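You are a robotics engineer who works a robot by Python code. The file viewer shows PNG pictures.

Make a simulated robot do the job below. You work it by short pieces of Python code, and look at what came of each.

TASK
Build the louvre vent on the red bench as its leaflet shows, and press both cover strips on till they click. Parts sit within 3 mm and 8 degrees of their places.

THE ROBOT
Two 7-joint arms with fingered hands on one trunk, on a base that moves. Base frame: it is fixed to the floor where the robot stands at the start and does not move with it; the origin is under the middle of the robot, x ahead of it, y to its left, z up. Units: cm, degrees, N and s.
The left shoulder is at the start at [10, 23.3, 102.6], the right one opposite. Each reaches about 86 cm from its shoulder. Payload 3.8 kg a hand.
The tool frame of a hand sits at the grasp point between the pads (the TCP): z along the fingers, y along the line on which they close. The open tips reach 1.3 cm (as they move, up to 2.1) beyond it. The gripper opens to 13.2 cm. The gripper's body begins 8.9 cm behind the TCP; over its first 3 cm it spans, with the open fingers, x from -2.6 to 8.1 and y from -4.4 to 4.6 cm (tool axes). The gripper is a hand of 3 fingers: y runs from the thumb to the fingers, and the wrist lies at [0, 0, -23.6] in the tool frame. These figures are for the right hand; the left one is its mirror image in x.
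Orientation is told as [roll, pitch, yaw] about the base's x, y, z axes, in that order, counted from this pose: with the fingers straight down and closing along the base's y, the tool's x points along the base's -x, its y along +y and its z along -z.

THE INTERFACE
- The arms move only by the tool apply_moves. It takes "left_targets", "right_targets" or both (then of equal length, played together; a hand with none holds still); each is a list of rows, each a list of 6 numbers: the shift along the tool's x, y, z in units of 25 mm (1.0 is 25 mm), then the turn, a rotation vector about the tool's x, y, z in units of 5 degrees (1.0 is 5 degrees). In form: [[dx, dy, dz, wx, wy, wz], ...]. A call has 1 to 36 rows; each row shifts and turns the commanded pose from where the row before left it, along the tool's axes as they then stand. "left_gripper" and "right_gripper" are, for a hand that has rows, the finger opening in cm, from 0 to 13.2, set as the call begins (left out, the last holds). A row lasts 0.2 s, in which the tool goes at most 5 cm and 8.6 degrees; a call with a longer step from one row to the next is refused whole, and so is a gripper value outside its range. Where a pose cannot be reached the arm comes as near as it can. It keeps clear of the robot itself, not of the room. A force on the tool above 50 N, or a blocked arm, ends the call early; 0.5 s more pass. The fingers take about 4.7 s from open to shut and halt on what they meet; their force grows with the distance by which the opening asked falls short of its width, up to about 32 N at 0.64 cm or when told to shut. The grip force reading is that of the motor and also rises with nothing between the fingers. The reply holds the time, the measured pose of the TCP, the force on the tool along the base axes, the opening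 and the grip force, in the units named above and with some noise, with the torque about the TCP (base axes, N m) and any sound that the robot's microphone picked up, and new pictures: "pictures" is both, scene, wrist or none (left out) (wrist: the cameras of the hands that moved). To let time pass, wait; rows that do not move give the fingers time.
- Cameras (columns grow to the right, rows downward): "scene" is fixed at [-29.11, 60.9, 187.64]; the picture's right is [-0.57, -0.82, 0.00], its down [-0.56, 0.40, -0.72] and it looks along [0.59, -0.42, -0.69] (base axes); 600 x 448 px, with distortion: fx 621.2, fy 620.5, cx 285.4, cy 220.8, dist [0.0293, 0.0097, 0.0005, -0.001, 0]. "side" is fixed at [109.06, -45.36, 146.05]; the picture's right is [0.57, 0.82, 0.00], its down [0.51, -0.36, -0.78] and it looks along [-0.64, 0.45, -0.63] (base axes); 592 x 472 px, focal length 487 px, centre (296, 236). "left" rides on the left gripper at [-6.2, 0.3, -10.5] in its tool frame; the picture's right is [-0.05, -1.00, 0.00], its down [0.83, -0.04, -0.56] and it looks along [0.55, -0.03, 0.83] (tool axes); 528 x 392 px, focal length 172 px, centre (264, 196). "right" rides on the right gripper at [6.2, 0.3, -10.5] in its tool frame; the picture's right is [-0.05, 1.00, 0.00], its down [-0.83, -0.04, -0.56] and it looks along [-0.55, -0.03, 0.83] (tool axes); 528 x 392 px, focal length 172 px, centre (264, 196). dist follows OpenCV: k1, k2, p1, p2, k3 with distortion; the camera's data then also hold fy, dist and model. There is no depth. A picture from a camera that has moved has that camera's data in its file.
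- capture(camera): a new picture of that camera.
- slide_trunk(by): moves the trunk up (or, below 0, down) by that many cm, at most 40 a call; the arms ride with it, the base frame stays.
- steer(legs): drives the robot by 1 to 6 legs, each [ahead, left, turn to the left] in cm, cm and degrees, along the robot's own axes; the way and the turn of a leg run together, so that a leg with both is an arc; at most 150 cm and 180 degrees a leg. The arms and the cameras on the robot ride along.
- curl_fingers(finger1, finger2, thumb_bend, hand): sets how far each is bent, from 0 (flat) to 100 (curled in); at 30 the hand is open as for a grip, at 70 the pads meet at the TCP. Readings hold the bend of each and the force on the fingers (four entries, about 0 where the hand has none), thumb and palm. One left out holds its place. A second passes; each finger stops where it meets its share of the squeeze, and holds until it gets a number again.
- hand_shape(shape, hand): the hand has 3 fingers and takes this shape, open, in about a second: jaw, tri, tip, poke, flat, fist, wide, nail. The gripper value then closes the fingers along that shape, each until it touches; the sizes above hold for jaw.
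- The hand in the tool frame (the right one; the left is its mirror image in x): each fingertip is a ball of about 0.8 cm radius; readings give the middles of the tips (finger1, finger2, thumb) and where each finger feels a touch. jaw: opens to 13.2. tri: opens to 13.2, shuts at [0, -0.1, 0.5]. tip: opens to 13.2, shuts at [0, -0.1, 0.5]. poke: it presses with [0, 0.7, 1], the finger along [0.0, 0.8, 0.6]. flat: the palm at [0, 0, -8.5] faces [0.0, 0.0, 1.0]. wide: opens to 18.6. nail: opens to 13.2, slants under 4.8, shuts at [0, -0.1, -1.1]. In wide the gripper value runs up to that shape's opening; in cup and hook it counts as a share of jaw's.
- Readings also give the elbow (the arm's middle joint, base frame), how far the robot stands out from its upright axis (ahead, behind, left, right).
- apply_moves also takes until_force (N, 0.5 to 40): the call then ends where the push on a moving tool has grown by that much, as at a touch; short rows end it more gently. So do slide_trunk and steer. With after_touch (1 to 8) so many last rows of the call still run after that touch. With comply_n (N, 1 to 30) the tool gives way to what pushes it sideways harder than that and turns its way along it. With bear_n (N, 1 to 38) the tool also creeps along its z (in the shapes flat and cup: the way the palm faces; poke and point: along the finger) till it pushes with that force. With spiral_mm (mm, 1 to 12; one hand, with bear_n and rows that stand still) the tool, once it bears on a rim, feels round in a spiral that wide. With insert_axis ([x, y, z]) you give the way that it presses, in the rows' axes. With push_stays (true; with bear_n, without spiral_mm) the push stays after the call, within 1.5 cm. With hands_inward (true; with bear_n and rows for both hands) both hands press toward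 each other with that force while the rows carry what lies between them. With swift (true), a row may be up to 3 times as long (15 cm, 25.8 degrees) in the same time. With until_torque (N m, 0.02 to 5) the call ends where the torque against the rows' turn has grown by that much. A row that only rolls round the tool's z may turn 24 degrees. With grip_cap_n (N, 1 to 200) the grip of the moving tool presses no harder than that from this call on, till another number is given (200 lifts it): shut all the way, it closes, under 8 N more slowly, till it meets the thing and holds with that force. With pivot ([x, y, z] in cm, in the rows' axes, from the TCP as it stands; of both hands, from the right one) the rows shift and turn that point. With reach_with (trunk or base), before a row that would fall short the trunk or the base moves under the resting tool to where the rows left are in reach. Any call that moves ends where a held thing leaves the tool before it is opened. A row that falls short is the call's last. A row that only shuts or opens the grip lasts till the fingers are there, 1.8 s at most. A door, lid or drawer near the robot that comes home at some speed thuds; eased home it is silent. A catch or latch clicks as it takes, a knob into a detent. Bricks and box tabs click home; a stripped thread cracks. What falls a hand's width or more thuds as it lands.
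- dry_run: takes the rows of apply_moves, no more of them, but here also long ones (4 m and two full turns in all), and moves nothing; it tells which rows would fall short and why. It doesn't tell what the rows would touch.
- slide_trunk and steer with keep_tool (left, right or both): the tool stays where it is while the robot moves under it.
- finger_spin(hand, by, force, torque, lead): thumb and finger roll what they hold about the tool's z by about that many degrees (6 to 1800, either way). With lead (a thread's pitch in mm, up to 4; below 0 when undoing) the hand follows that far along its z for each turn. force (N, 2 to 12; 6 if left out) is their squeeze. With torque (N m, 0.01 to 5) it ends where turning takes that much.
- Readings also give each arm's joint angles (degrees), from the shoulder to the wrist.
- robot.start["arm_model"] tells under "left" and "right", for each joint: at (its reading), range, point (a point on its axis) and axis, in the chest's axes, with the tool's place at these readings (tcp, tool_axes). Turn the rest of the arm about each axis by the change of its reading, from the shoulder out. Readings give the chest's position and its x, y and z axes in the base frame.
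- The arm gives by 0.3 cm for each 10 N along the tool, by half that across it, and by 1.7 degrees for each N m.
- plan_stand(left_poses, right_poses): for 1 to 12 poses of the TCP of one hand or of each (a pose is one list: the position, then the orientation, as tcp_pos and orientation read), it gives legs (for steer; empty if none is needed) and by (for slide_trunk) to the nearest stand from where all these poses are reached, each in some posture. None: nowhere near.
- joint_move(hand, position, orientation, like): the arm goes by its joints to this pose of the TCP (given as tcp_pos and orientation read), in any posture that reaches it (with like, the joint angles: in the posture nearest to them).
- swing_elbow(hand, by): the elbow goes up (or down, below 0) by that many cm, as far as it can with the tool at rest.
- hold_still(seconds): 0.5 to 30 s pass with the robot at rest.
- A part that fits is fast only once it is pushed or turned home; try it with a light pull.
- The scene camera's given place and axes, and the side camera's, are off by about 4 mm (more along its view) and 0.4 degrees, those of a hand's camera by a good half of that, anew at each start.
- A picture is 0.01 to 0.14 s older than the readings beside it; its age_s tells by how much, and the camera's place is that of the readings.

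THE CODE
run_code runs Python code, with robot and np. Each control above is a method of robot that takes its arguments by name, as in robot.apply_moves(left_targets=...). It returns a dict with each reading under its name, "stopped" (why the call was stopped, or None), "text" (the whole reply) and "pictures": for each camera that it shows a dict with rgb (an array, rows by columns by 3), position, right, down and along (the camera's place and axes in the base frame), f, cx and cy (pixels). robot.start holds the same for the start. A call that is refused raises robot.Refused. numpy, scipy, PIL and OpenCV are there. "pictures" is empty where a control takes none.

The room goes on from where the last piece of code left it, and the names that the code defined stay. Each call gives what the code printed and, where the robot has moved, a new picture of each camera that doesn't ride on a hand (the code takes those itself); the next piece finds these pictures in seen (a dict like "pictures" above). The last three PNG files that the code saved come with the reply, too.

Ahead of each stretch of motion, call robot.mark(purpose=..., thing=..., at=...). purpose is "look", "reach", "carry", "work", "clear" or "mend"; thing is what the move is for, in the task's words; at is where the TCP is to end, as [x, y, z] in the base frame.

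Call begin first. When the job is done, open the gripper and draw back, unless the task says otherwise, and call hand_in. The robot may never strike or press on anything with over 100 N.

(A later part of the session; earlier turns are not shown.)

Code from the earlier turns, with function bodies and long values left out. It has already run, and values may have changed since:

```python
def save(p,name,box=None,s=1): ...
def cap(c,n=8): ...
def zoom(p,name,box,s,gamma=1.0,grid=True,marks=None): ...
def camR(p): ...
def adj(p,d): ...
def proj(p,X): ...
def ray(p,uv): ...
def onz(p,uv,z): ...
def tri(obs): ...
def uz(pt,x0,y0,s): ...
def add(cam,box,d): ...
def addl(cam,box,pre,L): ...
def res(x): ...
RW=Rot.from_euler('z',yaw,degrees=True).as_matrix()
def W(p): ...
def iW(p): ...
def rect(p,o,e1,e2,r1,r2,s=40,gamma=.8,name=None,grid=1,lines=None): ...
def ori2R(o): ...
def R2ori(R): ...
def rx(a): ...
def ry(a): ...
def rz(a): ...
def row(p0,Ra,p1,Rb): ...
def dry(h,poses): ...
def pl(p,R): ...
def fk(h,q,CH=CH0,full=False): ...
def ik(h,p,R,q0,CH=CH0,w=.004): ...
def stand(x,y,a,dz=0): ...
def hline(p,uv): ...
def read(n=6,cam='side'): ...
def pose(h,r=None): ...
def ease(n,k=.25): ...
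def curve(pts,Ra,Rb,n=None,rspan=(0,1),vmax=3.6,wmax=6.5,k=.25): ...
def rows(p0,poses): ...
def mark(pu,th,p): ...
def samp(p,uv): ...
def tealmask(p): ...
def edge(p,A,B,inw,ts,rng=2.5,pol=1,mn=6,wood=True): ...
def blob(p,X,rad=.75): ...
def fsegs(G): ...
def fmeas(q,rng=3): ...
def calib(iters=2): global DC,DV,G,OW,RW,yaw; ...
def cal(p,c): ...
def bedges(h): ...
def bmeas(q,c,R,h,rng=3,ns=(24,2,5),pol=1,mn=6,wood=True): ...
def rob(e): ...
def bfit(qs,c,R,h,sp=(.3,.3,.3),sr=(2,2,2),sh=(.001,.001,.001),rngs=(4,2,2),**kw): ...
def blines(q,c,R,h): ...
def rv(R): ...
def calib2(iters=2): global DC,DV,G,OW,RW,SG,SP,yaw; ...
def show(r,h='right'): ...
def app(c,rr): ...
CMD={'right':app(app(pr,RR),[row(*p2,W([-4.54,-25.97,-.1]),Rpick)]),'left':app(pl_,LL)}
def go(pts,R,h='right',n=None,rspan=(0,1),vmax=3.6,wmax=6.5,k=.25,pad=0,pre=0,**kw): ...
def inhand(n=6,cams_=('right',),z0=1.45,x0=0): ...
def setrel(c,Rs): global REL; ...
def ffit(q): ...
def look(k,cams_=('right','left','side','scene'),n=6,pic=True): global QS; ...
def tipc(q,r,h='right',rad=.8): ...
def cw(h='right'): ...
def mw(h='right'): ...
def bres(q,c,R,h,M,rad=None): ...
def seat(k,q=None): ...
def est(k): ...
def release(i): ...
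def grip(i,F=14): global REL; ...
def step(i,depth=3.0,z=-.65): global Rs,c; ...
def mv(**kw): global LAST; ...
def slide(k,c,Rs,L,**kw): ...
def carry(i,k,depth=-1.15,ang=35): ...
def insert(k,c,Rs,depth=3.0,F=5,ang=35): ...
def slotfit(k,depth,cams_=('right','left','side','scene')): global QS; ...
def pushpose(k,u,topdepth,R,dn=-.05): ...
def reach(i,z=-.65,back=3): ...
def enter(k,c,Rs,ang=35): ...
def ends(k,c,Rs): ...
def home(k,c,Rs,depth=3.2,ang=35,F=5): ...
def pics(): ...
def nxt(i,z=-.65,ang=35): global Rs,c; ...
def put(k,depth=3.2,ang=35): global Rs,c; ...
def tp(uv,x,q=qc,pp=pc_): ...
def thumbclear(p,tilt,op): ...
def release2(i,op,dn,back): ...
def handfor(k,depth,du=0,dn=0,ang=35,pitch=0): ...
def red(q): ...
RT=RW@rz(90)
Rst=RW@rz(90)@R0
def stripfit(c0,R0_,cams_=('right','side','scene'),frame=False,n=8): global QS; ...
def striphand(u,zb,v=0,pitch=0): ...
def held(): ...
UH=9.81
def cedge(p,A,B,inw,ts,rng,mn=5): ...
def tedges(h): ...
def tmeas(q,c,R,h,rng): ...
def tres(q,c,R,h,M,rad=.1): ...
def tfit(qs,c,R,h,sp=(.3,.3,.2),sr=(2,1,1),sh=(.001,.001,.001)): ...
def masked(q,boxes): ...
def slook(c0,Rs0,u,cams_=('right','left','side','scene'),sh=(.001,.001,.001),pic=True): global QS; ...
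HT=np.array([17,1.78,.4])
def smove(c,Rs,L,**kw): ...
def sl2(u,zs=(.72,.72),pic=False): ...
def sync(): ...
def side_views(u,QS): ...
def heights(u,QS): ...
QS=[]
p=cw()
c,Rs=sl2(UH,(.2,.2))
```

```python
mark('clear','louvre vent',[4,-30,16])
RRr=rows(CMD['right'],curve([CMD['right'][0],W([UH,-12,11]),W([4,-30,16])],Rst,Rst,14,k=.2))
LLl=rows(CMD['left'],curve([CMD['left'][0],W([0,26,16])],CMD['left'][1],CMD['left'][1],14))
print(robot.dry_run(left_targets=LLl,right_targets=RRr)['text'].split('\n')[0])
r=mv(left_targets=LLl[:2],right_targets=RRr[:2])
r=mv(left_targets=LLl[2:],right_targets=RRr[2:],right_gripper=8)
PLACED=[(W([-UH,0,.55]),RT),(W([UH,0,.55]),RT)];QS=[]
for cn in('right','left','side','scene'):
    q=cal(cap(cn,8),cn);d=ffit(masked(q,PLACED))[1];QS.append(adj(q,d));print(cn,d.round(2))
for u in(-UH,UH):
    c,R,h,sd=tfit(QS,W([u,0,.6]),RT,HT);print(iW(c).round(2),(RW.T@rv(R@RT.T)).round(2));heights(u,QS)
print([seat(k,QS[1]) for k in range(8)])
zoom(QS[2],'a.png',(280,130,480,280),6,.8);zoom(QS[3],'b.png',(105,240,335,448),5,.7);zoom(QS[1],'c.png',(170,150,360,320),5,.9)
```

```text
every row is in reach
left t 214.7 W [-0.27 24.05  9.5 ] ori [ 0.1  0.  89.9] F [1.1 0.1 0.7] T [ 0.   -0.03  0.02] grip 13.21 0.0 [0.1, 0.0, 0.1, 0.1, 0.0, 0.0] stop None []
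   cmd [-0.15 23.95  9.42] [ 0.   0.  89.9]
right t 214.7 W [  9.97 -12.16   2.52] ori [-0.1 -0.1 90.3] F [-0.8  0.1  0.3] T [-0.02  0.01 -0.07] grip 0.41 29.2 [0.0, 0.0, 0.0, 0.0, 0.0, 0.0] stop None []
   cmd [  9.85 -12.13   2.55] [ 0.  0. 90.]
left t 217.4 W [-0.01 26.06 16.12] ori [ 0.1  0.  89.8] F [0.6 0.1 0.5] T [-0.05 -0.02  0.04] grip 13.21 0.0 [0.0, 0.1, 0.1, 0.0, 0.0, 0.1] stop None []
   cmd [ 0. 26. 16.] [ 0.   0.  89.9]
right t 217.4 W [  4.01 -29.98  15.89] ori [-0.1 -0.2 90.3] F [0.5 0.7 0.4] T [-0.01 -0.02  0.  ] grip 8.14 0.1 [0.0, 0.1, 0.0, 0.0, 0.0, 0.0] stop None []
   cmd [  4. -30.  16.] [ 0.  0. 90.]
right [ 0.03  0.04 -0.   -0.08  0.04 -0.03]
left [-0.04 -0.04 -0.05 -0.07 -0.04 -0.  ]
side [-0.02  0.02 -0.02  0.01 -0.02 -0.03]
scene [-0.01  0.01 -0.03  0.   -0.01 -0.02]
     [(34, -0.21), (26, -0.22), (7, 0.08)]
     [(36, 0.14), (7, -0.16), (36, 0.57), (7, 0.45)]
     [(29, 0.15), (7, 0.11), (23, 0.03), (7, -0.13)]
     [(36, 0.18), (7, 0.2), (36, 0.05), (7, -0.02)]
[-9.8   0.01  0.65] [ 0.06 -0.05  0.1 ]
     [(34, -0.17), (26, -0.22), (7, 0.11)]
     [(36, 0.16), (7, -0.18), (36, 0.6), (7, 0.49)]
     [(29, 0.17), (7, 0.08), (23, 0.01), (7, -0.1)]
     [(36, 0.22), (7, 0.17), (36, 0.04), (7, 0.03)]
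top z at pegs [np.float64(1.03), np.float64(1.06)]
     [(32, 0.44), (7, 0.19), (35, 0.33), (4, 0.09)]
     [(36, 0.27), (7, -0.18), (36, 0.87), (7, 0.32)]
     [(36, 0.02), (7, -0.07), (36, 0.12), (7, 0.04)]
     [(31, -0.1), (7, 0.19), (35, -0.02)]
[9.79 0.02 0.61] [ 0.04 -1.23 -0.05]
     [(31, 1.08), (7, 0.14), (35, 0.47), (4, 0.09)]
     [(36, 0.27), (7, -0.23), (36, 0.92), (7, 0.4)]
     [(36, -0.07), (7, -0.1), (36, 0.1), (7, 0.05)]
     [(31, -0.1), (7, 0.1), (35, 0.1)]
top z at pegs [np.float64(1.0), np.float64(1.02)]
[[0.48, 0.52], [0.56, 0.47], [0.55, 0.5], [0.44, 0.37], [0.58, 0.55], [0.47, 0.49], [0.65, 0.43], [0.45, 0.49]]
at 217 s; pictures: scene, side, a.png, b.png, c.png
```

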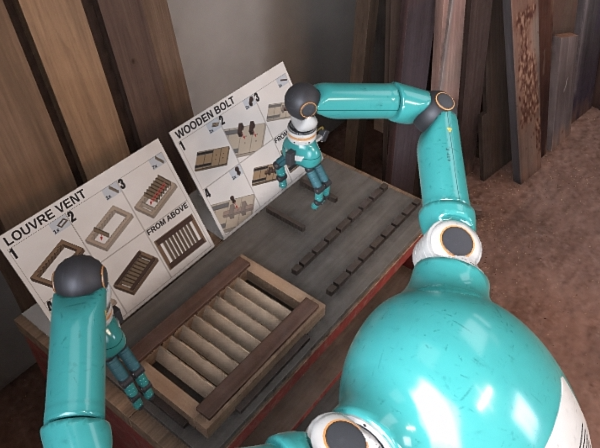

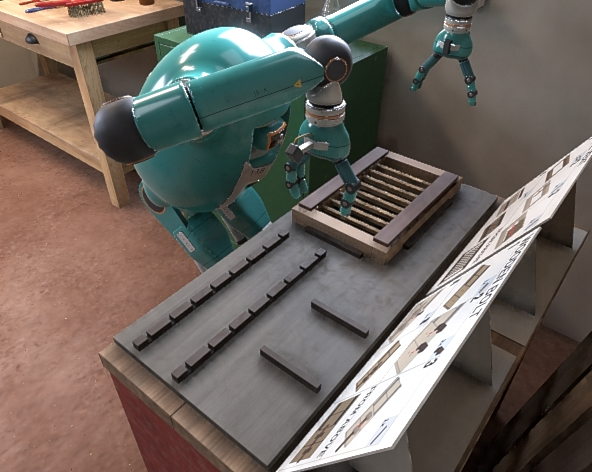

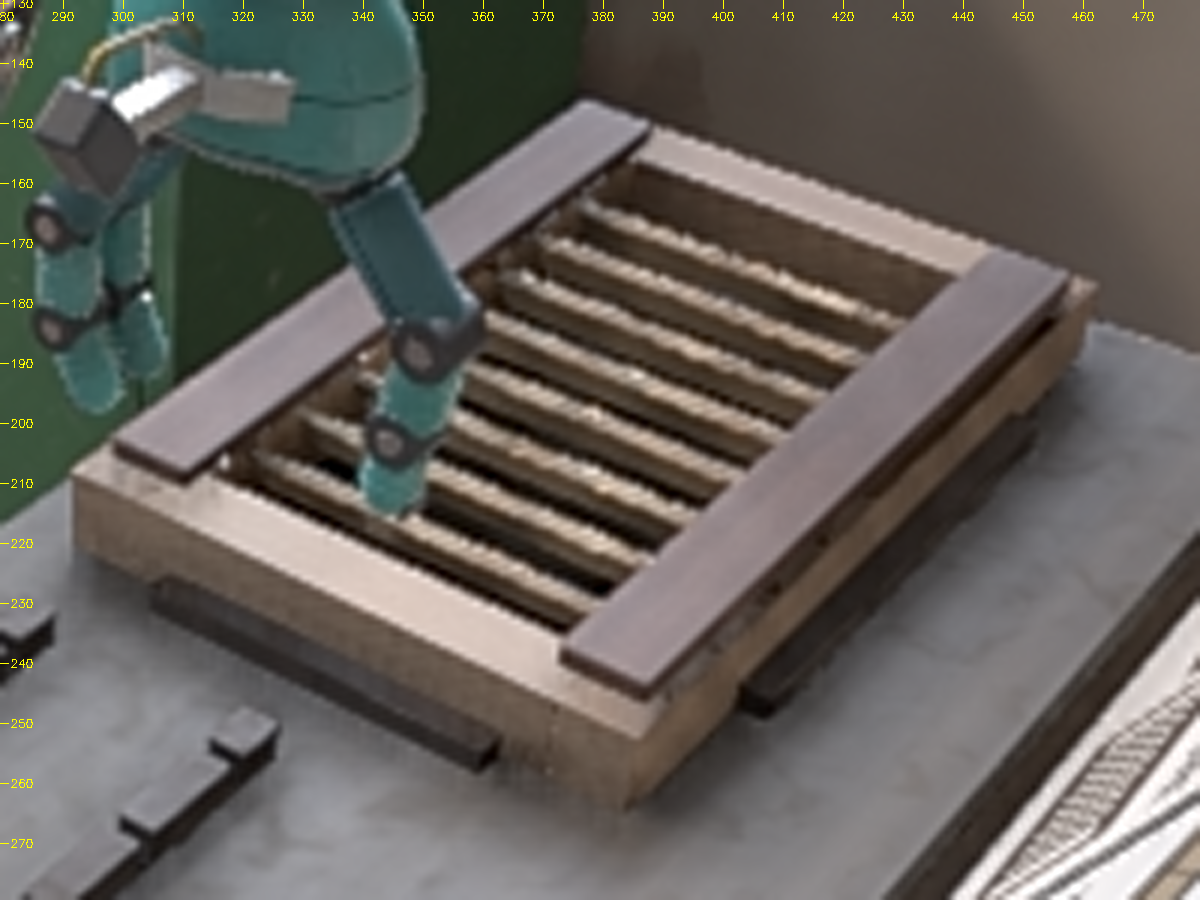

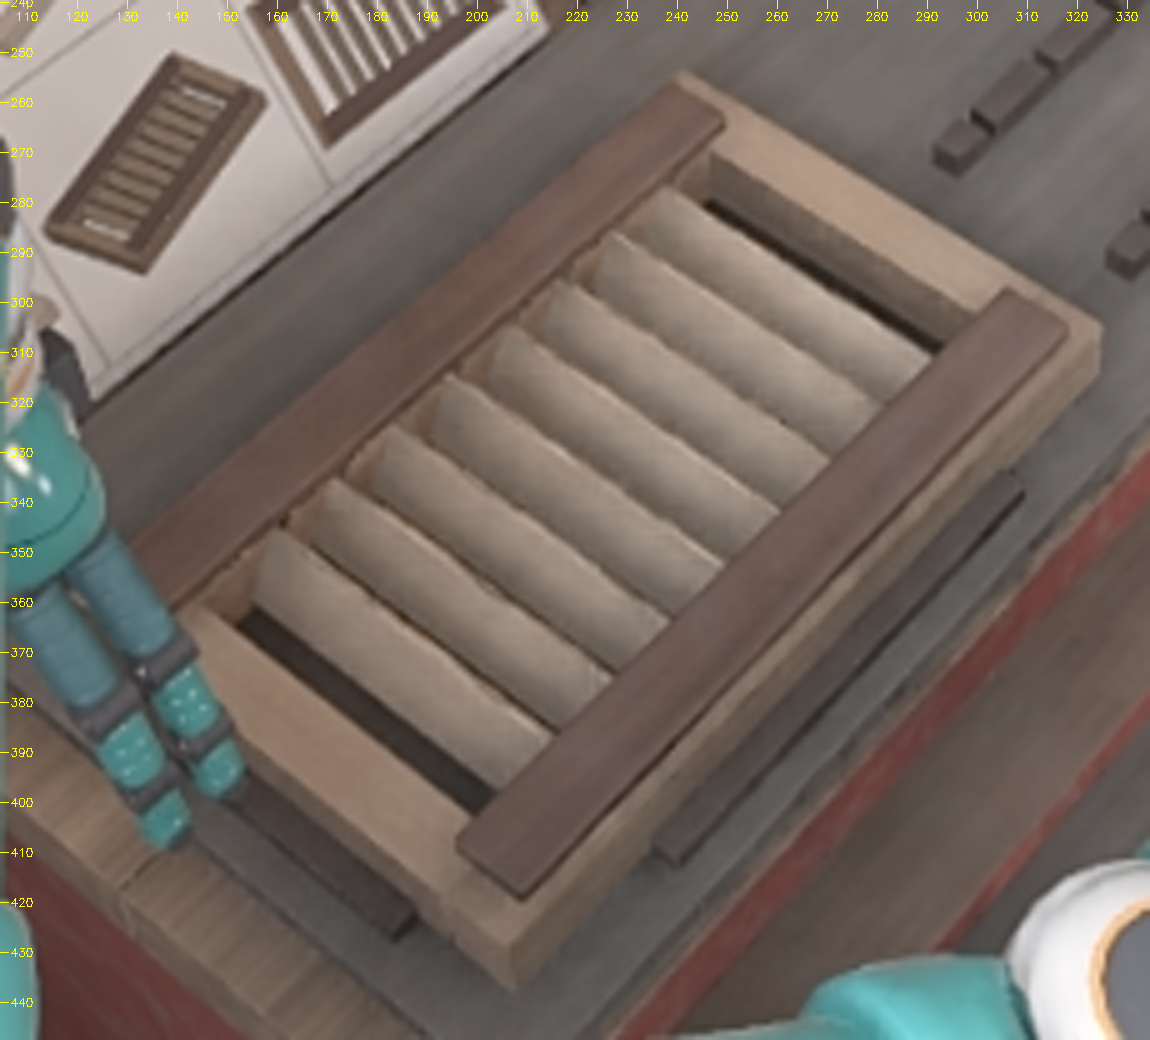

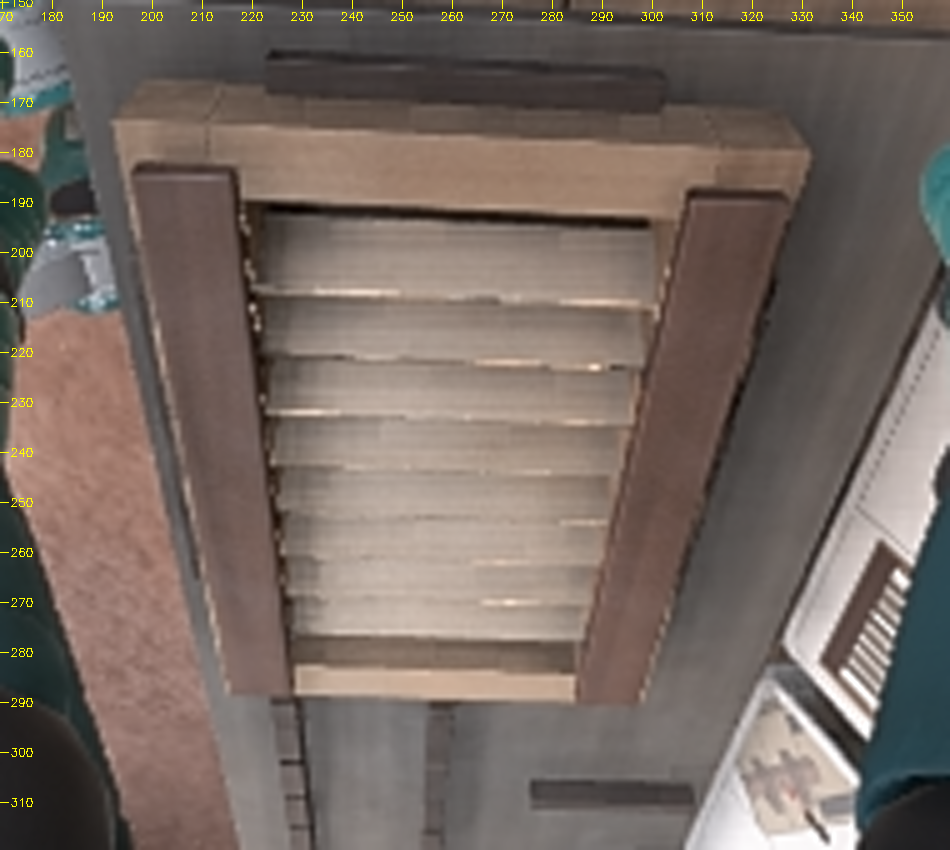

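Request:
hand_in()

```text
Handed in.
```

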